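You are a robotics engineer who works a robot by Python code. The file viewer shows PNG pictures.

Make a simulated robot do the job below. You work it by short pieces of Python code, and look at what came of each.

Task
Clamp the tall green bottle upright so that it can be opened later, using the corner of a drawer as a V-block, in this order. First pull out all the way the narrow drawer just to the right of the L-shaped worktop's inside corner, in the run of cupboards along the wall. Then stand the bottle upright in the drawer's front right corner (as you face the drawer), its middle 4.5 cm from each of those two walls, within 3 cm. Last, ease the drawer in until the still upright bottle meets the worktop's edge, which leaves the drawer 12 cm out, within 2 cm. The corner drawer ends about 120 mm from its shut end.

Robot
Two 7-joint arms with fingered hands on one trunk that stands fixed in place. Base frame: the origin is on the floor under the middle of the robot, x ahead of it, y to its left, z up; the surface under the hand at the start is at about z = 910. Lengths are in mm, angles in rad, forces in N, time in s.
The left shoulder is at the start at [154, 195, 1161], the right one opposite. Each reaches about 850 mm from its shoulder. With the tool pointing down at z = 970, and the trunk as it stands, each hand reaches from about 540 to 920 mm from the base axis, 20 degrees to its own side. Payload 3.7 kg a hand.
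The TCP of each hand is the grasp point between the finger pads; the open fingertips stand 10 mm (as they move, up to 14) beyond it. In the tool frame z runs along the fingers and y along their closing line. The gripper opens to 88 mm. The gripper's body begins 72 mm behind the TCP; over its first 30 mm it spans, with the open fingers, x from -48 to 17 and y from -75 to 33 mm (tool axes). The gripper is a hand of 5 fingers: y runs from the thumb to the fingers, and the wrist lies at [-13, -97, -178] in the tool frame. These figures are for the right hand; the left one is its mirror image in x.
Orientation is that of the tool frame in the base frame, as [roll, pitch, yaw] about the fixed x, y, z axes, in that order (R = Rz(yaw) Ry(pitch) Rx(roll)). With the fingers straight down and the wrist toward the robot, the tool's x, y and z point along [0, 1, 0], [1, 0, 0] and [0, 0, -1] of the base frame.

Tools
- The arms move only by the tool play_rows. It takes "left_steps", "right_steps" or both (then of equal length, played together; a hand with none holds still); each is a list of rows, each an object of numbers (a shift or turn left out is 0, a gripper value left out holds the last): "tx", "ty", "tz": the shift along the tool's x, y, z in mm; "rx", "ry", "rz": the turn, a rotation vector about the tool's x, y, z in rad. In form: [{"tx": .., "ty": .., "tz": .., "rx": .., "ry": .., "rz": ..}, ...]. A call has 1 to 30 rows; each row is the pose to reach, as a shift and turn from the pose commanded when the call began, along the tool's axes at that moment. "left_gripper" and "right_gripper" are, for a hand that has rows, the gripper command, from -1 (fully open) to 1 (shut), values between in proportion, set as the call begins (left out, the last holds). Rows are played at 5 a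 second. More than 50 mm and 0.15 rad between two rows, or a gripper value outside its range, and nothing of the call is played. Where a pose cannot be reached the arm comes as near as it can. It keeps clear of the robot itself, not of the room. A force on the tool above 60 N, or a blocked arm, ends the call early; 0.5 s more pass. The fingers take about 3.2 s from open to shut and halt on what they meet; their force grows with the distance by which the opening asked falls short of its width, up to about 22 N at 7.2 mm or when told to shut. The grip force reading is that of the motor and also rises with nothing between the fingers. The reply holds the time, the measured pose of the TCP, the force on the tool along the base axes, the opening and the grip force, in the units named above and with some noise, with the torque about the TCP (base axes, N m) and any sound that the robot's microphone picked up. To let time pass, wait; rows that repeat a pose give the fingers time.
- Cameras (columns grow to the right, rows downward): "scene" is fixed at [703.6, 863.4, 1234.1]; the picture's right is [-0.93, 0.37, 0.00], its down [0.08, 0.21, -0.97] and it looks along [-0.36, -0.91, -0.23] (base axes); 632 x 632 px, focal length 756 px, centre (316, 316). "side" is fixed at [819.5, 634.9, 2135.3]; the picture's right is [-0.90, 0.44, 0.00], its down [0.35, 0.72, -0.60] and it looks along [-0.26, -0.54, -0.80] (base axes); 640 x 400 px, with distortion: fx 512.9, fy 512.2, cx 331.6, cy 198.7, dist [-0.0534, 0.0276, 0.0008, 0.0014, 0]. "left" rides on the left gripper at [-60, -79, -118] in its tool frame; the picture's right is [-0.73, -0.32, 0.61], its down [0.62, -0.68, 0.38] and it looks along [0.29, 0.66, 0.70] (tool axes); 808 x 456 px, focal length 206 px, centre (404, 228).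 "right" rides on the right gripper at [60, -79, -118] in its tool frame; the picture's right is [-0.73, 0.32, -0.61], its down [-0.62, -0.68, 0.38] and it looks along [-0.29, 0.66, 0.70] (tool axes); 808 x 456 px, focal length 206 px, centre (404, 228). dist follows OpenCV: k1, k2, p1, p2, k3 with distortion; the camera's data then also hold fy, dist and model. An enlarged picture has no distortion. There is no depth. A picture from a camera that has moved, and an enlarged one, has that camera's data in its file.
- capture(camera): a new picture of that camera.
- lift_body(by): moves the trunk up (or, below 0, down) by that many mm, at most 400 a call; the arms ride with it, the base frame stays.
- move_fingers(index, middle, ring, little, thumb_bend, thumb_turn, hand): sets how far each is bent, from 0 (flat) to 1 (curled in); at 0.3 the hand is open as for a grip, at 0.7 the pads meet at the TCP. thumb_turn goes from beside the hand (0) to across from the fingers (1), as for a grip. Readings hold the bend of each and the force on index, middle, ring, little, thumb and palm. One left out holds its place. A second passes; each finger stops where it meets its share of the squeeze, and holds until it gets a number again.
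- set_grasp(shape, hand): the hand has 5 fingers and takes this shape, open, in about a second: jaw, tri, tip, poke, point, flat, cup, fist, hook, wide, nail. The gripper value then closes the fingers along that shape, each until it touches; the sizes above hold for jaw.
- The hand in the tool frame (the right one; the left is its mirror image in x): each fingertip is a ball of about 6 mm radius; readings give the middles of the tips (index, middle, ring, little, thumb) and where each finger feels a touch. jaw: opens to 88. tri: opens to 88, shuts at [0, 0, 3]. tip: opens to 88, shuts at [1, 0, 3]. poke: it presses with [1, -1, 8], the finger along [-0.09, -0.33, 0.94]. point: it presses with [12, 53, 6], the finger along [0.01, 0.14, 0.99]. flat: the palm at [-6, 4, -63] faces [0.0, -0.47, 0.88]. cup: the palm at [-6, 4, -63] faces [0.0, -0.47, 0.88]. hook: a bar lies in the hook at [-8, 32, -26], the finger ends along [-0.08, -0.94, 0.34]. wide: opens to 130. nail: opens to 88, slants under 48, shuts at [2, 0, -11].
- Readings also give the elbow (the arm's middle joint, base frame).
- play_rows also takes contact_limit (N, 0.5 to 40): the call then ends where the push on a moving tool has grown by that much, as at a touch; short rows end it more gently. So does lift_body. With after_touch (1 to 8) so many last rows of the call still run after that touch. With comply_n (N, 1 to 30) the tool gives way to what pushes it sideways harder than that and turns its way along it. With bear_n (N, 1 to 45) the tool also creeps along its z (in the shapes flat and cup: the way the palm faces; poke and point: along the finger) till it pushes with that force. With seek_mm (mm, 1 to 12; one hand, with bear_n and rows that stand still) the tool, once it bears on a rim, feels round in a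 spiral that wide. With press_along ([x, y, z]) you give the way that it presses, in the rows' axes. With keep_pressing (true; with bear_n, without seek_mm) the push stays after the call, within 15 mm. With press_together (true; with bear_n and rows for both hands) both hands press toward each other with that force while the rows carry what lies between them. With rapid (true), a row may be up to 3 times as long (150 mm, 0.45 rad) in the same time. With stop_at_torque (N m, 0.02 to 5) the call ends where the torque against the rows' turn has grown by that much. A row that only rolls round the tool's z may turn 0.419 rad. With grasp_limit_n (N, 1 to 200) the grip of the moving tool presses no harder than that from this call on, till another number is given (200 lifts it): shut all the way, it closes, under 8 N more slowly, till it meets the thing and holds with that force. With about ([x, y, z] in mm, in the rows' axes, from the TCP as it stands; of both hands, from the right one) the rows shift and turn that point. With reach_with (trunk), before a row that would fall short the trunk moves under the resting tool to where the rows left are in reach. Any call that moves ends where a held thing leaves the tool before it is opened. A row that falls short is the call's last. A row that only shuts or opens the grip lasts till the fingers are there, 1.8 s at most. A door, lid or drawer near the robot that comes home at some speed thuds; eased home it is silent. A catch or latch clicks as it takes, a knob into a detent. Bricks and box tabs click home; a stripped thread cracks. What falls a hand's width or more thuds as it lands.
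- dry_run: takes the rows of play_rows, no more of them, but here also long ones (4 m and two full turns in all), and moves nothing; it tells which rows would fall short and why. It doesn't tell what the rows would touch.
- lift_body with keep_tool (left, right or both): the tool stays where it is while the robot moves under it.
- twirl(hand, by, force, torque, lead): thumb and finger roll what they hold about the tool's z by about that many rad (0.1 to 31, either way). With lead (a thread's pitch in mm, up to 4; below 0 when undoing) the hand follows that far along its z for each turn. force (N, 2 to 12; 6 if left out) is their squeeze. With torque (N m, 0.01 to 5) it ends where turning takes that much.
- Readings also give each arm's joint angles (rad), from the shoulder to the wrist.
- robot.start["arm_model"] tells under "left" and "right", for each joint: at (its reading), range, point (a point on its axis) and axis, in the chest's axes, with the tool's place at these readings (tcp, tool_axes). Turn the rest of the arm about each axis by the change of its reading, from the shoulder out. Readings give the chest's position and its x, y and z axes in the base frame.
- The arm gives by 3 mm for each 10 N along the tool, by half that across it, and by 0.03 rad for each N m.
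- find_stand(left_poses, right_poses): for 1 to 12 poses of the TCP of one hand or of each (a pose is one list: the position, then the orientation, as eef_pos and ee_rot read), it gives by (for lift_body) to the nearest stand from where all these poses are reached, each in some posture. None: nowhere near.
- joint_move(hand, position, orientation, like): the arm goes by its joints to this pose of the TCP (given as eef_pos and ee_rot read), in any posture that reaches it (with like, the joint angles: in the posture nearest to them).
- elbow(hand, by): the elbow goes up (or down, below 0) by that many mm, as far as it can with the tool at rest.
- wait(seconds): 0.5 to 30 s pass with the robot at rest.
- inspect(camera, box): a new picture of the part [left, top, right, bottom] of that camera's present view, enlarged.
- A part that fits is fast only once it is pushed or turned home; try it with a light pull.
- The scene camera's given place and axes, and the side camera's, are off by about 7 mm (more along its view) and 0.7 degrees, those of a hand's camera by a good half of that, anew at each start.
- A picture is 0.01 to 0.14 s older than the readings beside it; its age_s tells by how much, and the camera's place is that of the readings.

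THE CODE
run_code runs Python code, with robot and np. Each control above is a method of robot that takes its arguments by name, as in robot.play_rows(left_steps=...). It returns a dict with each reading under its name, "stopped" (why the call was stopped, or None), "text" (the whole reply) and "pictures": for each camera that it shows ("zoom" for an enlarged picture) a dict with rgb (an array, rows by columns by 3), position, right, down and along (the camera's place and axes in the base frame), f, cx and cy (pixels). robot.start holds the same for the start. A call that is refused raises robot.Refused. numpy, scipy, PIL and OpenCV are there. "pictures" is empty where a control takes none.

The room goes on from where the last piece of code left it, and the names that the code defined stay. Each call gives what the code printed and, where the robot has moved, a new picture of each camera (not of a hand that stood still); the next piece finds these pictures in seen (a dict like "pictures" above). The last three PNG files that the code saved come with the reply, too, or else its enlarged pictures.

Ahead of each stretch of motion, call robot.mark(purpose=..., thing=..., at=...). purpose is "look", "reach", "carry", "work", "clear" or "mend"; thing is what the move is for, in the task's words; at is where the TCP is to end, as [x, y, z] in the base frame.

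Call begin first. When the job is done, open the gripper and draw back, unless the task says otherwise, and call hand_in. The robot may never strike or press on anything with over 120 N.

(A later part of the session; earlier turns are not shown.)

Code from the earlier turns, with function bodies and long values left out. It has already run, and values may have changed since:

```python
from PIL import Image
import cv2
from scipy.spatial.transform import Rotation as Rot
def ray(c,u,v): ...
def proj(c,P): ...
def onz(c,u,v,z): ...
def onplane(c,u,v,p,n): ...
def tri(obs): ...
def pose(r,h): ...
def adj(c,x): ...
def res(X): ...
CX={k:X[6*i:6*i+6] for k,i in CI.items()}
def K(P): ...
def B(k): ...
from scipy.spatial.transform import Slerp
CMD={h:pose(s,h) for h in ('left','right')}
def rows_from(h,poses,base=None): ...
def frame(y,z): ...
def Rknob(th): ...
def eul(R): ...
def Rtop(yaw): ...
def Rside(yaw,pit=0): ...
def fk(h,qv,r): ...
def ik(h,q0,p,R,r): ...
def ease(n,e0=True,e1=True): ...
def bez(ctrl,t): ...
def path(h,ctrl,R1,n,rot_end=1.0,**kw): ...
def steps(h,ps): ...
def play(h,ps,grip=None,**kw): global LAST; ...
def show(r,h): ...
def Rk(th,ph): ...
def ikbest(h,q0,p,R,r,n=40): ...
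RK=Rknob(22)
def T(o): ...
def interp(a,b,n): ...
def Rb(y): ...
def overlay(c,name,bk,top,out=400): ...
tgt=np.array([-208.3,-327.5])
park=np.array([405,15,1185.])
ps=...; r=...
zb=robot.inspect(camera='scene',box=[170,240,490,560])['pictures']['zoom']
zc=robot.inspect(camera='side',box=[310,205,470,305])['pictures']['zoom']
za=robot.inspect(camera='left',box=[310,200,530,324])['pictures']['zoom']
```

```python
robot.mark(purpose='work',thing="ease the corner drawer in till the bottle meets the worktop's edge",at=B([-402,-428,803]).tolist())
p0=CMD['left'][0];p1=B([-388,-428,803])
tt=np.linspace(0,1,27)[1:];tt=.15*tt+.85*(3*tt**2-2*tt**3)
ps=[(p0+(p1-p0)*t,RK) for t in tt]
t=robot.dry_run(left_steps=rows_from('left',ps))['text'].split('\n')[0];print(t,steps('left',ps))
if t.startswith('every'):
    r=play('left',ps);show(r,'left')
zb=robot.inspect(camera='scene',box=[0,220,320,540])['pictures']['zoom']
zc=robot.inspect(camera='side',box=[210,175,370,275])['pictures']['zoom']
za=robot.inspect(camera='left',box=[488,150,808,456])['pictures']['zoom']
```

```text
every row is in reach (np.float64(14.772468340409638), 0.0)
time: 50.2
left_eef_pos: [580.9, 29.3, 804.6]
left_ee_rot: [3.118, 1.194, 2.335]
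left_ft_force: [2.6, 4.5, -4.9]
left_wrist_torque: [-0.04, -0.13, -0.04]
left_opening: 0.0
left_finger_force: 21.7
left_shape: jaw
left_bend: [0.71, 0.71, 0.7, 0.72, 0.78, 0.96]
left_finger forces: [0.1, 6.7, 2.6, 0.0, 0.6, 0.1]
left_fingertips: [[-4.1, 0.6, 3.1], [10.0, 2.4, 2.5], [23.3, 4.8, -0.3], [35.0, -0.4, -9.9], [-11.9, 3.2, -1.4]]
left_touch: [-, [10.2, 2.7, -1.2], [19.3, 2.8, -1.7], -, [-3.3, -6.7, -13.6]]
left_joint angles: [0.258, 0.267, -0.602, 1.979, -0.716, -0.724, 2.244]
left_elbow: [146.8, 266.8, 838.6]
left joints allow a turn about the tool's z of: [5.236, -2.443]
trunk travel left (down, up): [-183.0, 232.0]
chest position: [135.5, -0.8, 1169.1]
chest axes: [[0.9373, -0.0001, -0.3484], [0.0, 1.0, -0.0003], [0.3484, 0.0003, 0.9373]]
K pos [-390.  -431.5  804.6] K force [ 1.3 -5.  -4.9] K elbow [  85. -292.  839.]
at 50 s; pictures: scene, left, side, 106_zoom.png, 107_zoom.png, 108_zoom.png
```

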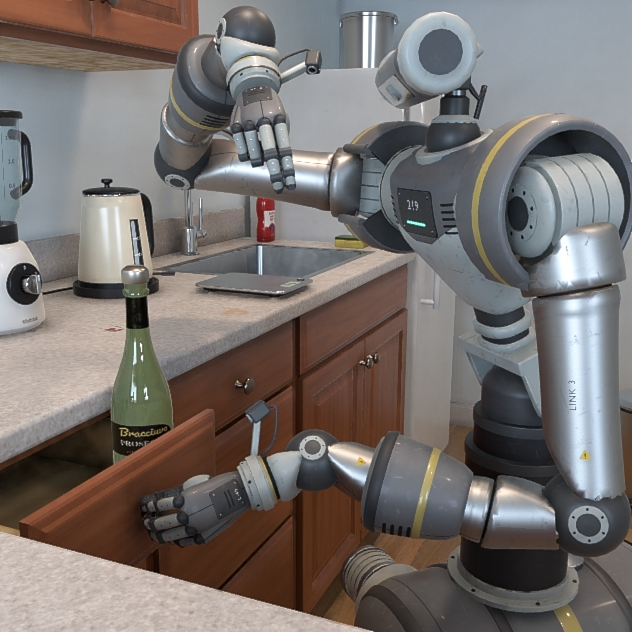

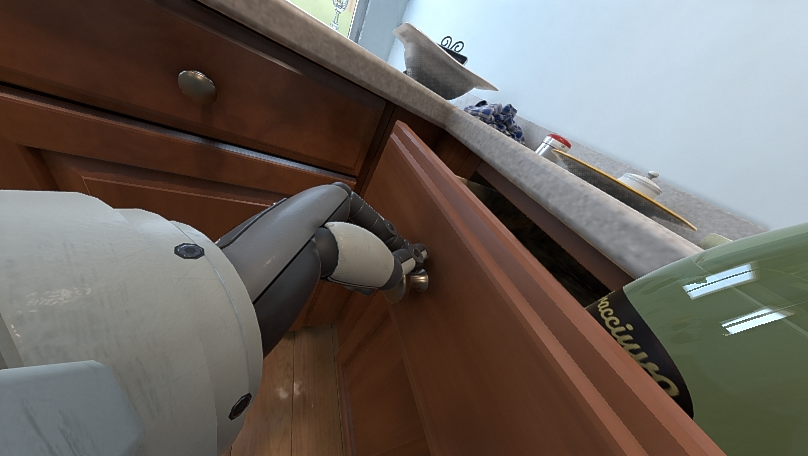

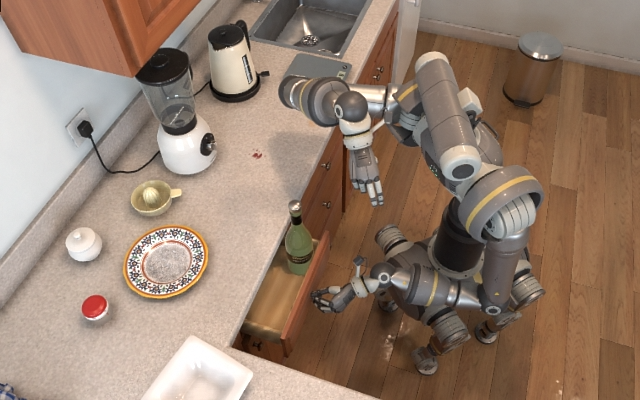

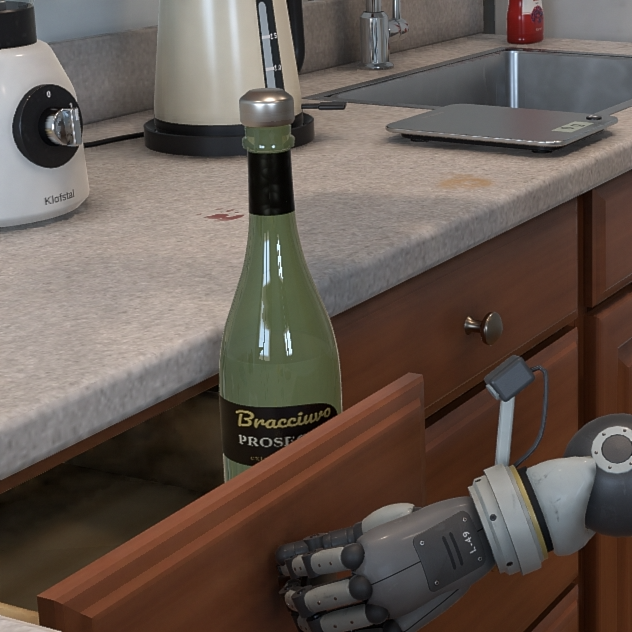

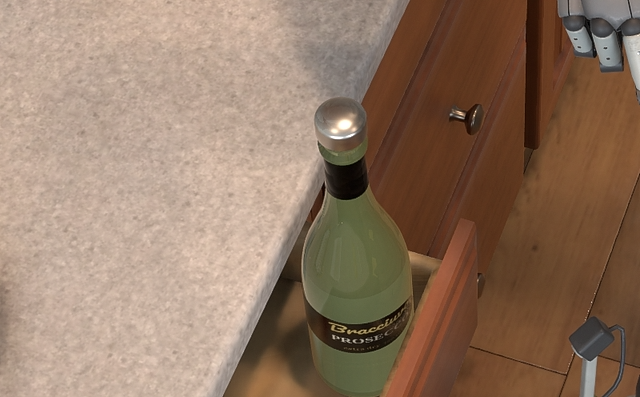

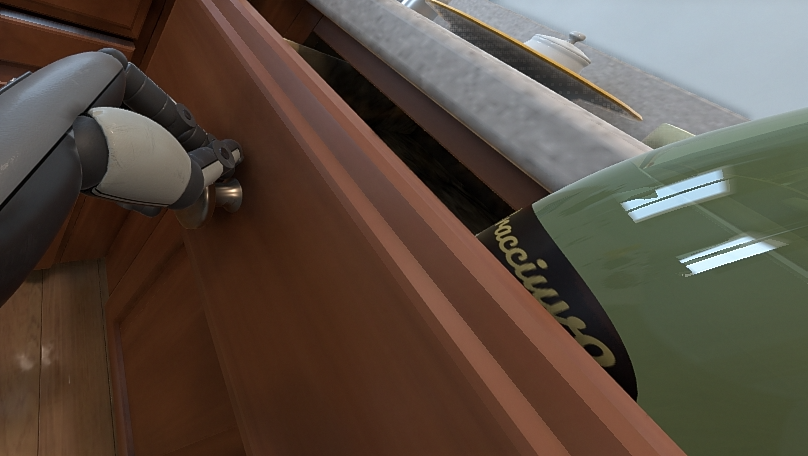

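```python
cb=adj(zb,CX['sc']);cc=adj(zc,CX['sd'])
print('panel corner',T([(cb,408,373),(cc,460,218)]),'cap',T([(cb,266,92),(cc,341,113)]))
zb0,zc0=zb,zc
aa=[-390.5,-393,-395,-396.5]+list(np.arange(-397.5,-408,-1.))
ps=[(B([a,-428,803]),RK) for a in aa]
r=play('left',ps,contact_limit=6);show(r,'left')
zb=robot.inspect(camera='scene',box=[0,220,320,540])['pictures']['zoom']
zc=robot.inspect(camera='side',box=[210,175,370,275])['pictures']['zoom']
c=robot.capture(camera='right')['pictures']['right'];u,v=proj(c,B([-490,-329,900]));print(u,v)
Image.fromarray(c['rgb']).save('a.png');Image.fromarray(zb['rgb']).save('b.png');Image.fromarray(zc['rgb']).save('c.png')
```

```text
panel corner (array([-420.6, -250.4,  867.2]), [0.5, 0.5]) cap (array([-472.4, -326.8, 1075.6]), [0.6, 0.6])
time: 53.1
left_eef_pos: [590.9, 21.7, 806.7]
left_ee_rot: [3.116, 1.195, 2.334]
left_ft_force: [1.0, 2.6, -4.2]
left_wrist_torque: [-0.01, -0.14, -0.06]
left_opening: 0.0
left_finger_force: 22.1
left_shape: jaw
left_bend: [0.71, 0.71, 0.71, 0.72, 0.78, 0.96]
left_finger forces: [0.0, 6.4, 2.1, 0.1, 0.6, 0.0]
left_fingertips: [[-4.1, 0.6, 3.1], [10.0, 2.4, 2.5], [23.6, 5.0, -0.8], [35.0, -0.4, -9.9], [-11.9, 3.2, -1.4]]
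left_touch: [-, [10.3, 1.9, -2.0], [20.5, 3.0, -3.2], -, [-2.9, -7.1, -13.8]]
left_joint angles: [0.293, 0.25, -0.616, 1.943, -0.717, -0.73, 2.25]
left_elbow: [157.4, 263.6, 834.7]
left joints allow a turn about the tool's z of: [5.411, -2.269]
trunk travel left (down, up): [-184.0, 232.0]
chest position: [135.1, -0.8, 1169.3]
chest axes: [[0.9376, -0.0001, -0.3477], [0.0, 1.0, -0.0002], [0.3477, 0.0002, 0.9376]]
stopped in row 12 (left hand): the force on the tool changed by as much as was asked; the commanded pose now lies on the row's line, as far along as the tool got
K pos [-402.5 -433.2  806.7] K force [ 1.1 -2.5 -4.2] K elbow [  75. -298.  835.]
417.94454016797135 420.6950268657457
at 53 s; pictures: scene, left, side, a.png, b.png, c.png
```

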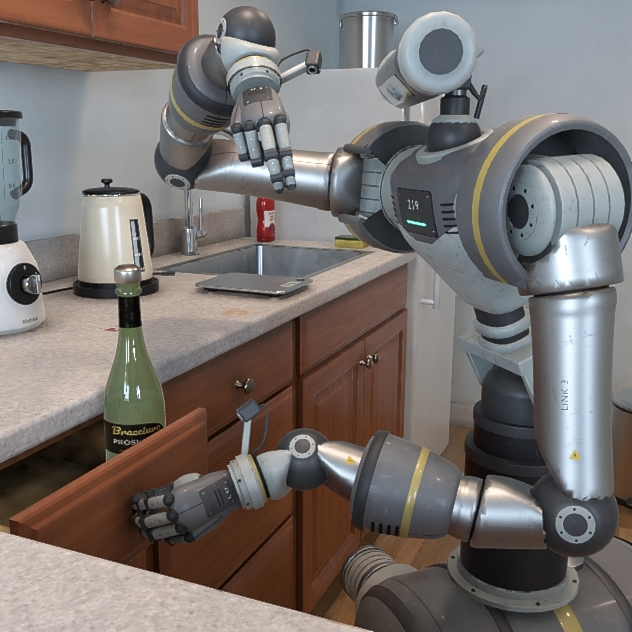

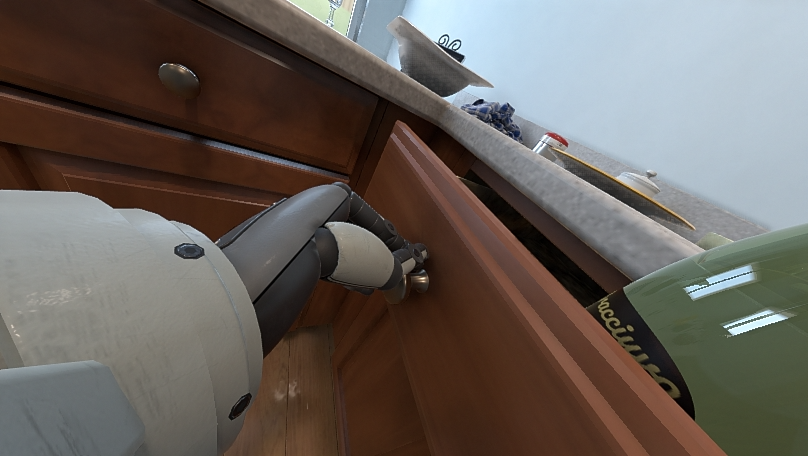

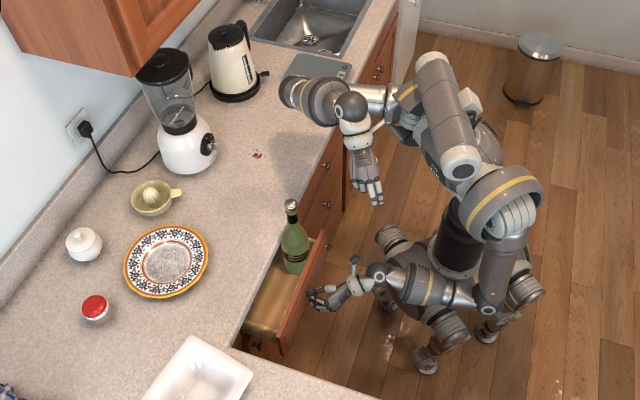

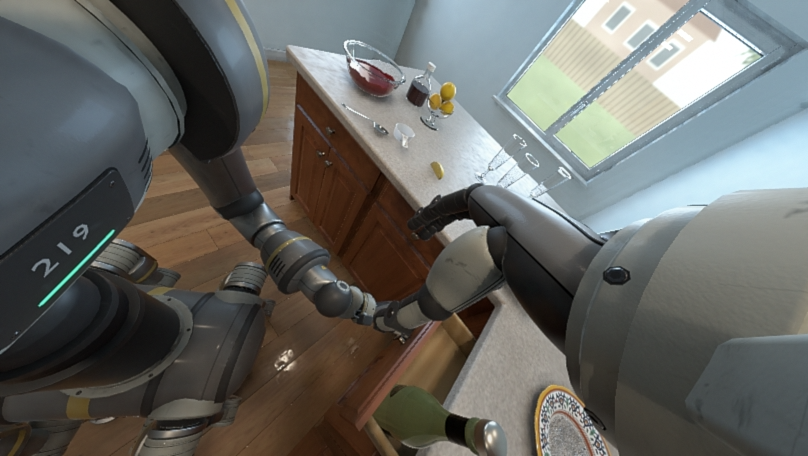

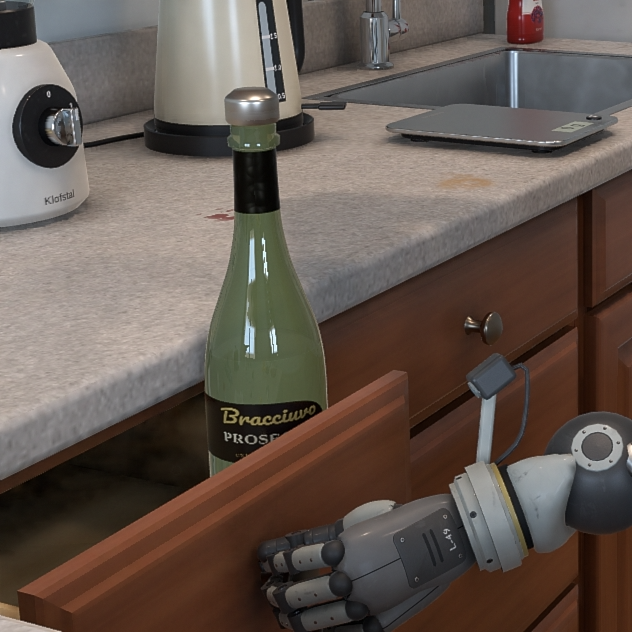

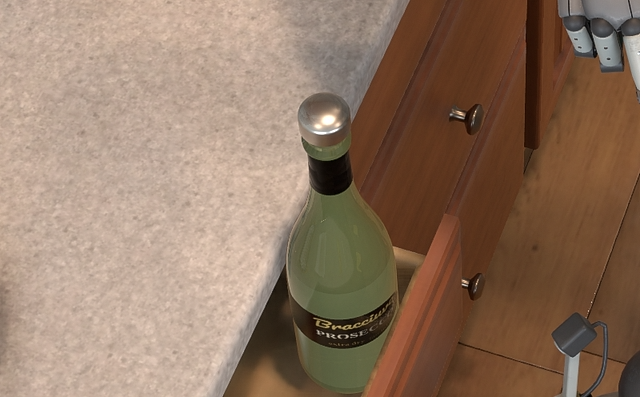

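```python
cb=adj(zb,CX['sc']);cc=adj(zc,CX['sd'])
pc_=T([(cb,393,370),(cc,445,213)]);print('panel corner',pc_,'out',pc_[0][0]+554.5,'cap',T([(cb,251.5,90.5),(cc,325,109)]))
ctr=B([-485,-328,900]);n=ctr-cb['position'];n[2]=0;n/=np.linalg.norm(n)
for v,l,r_ in [(110,224,279),(205,234,279),(380,205,327),(400,205,328)]:
    a=onplane(cb,l,v,ctr,n);b=onplane(cb,r_,v,ctr,n);print(v,K((a+b)/2).round(1),np.linalg.norm(a-b).round(1))
ze=robot.inspect(camera='right',box=[335,345,533,456])['pictures']['zoom']
zf=robot.inspect(camera='scene',box=[90,365,215,490])['pictures']['zoom']
zg=robot.inspect(camera='side',box=[245,213,352,280])['pictures']['zoom']
```

```text
panel corner (array([-432.7, -250.2,  867.6]), [0.7, 0.7]) out 121.80000000000001 cap (array([-483.3, -327.4, 1076. ]), [0.6, 0.6])
110 [-484.5 -327.6 1063.1] 34.5
205 [-484.6 -327.7  999.9] 28.7
380 [-484.3 -327.5  878.5] 80.1
400 [-484.6 -327.7  864.2] 81.0
at 53 s; pictures: 115_zoom.png, 116_zoom.png, 117_zoom.png
```

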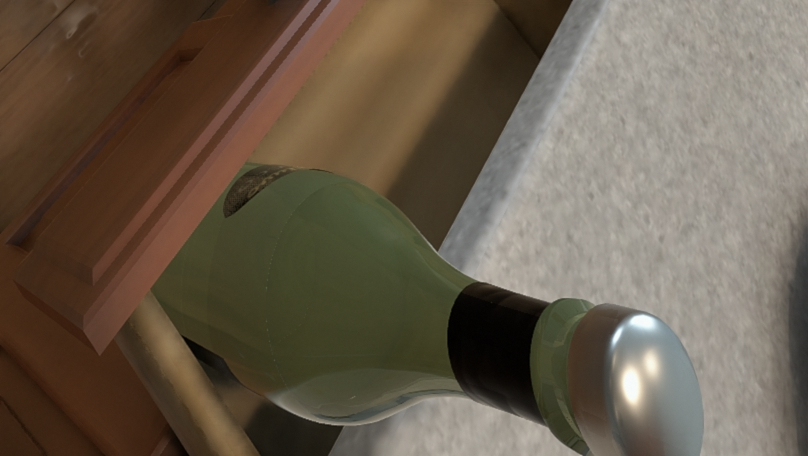

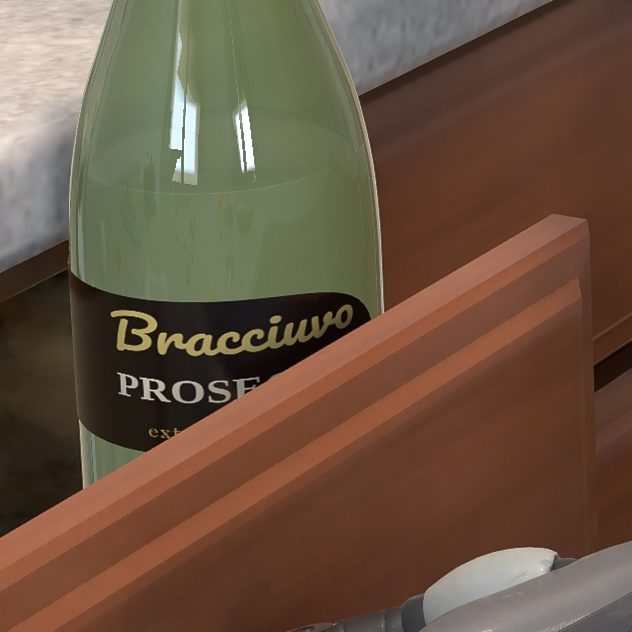

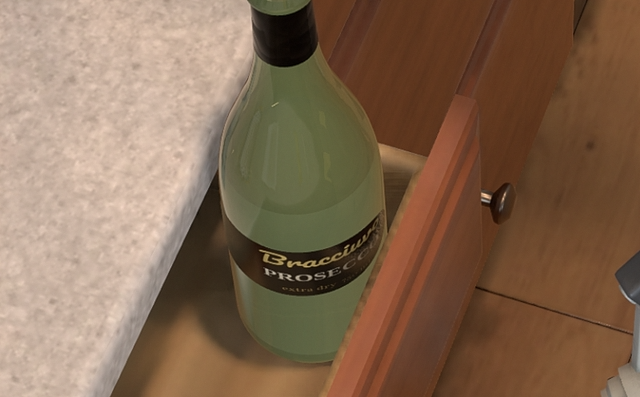

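```python
CMD['left']=(B([-402,-428,803]),RK)
end=B([-275,-430,835])
robot.mark(purpose='clear',thing='knob of the narrow corner drawer',at=end.tolist())
r=play('left',[CMD['left']]*9,grip=-0.55);print(r['stopped'],r['left_opening'],K(r['left_eef_pos']),K(r['left_ft_force']),r['left_finger forces'],r['left_fingertips'])
if r['left_opening']>52:
    ps=path('left',[B([-335,-428,806]),end],RK,8)
    r=play('left',ps);show(r,'left')
zb2=robot.inspect(camera='scene',box=[0,220,320,540])['pictures']['zoom']
zc2=robot.inspect(camera='side',box=[210,175,370,275])['pictures']['zoom']
zf2=robot.inspect(camera='scene',box=[90,365,215,490])['pictures']['zoom']
def shift(a,b,box):
    l,t,r_,bt=box;g=lambda z:cv2.cvtColor(z['rgb'],cv2.COLOR_RGB2GRAY)[t:bt,l:r_].astype(np.float32)
    return np.round(cv2.phaseCorrelate(g(a),g(b),cv2.createHanningWindow((r_-l,bt-t),cv2.CV_32F))[0],2)
print('panel',shift(zf,zf2,(500,180,628,308)),'label',shift(zf,zf2,(100,290,300,380)),'cap',shift(zb,zb2,(220,80,284,144)))
```

```text
None 68.5 [-402.556 -432.82   806.8  ] [ 0.071 -0.212  0.7  ] [0.1, 0.1, 0.1, 0.1, 0.1, 0.0] [[-5.4, 39.9, 3.8], [9.8, 40.1, 3.2], [23.2, 39.6, 0.6], [36.0, 40.2, -11.8], [0.7, -41.0, 2.6]]
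time: 58.0
left_eef_pos: [501.1, 111.3, 840.1]
left_ee_rot: [3.116, 1.195, 2.334]
left_ft_force: [-1.3, 1.2, -0.1]
left_wrist_torque: [0.06, -0.02, 0.01]
left_opening: 68.5
left_finger_force: 0.0
left_shape: jaw
left_bend: [0.39, 0.39, 0.39, 0.4, 0.38, 0.99]
left_finger forces: [0.0, 0.0, 0.0, 0.1, 0.1, 0.0]
left_fingertips: [[-5.4, 39.9, 3.8], [9.8, 40.1, 3.2], [23.2, 39.6, 0.6], [36.0, 40.2, -11.8], [0.7, -41.0, 2.6]]
left_joint angles: [-0.03, 0.531, -0.464, 2.309, -0.672, -0.717, 2.307]
left_elbow: [69.6, 351.3, 879.0]
left joints allow a turn about the tool's z of: [0.524, -2.094]
trunk travel left (down, up): [-184.0, 232.0]
chest position: [133.8, -0.3, 1168.0]
chest axes: [[0.9378, 0.0, -0.3472], [0.0, 1.0, -0.0001], [0.3472, 0.0, 0.9378]]
K pos [-275.6 -433.   840.1] K force [ 1.8  0.1 -0.1] K elbow [ 199. -298.  879.]
panel [-0.01  0.01] label [0.01 0.01] cap [-0.08  0.02]
at 58 s; pictures: scene, left, side, 120_zoom.png, 121_zoom.png, 122_zoom.png
```

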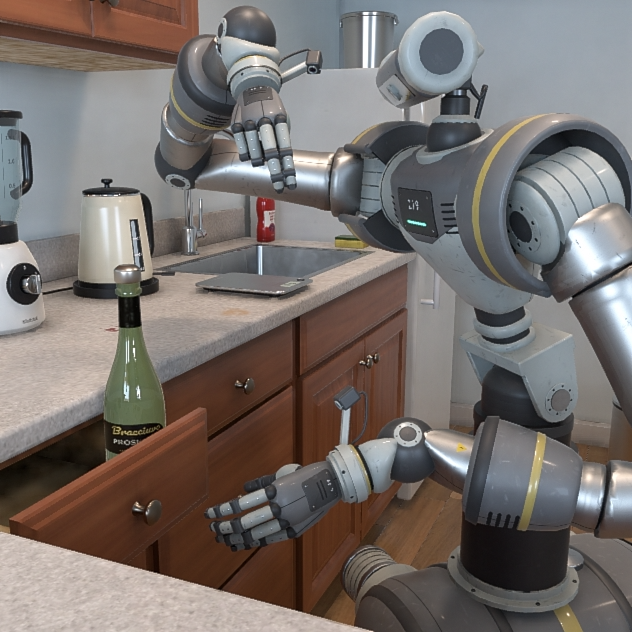

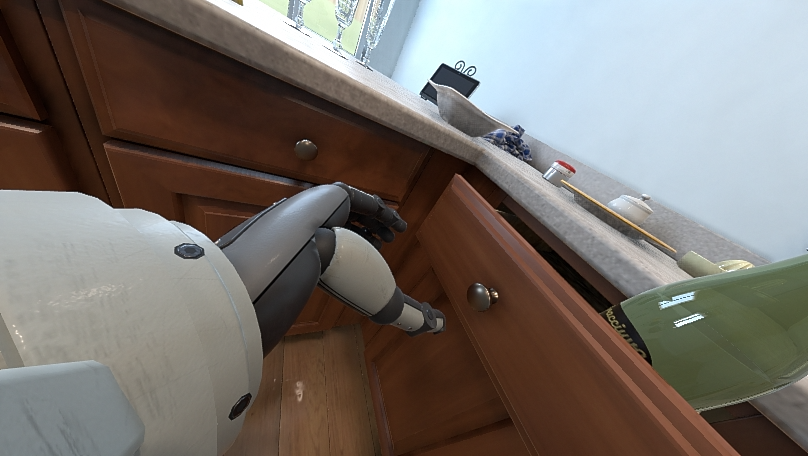

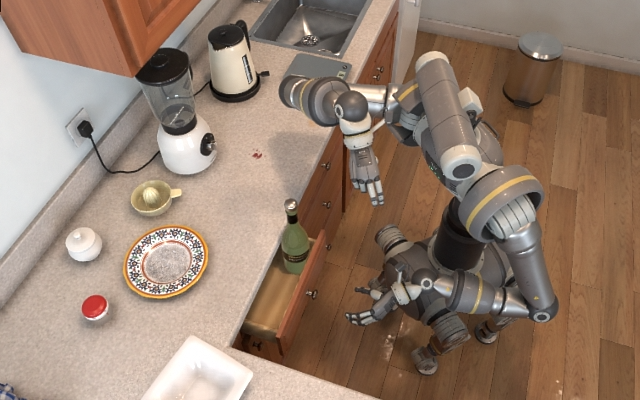

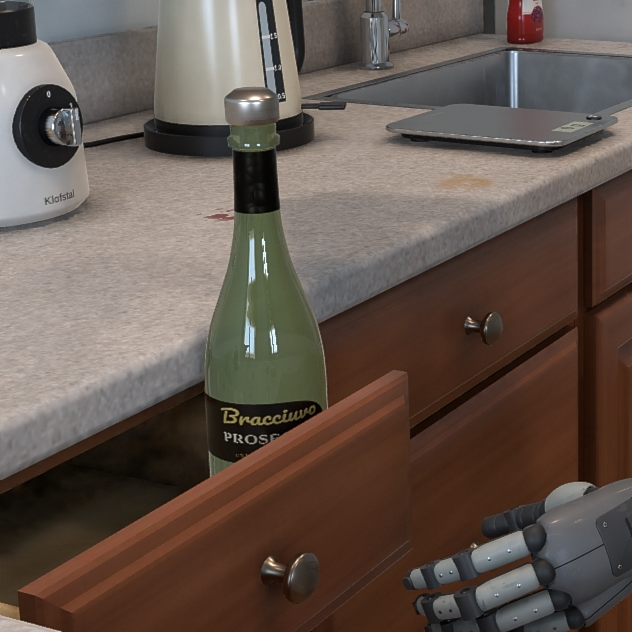

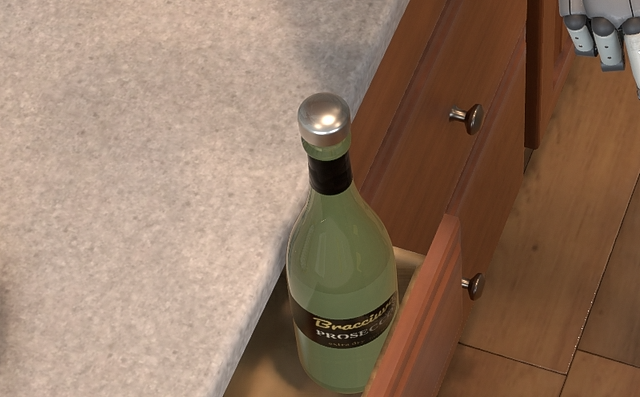

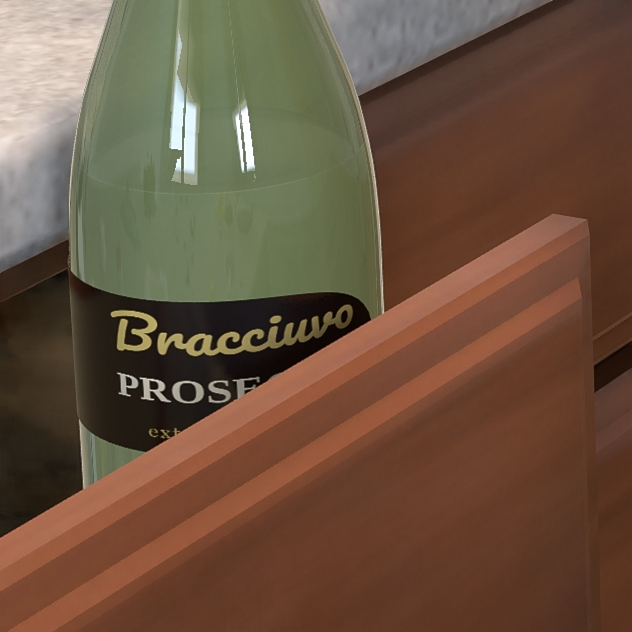

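Request:
hand_in()

```text
Handed in.
```

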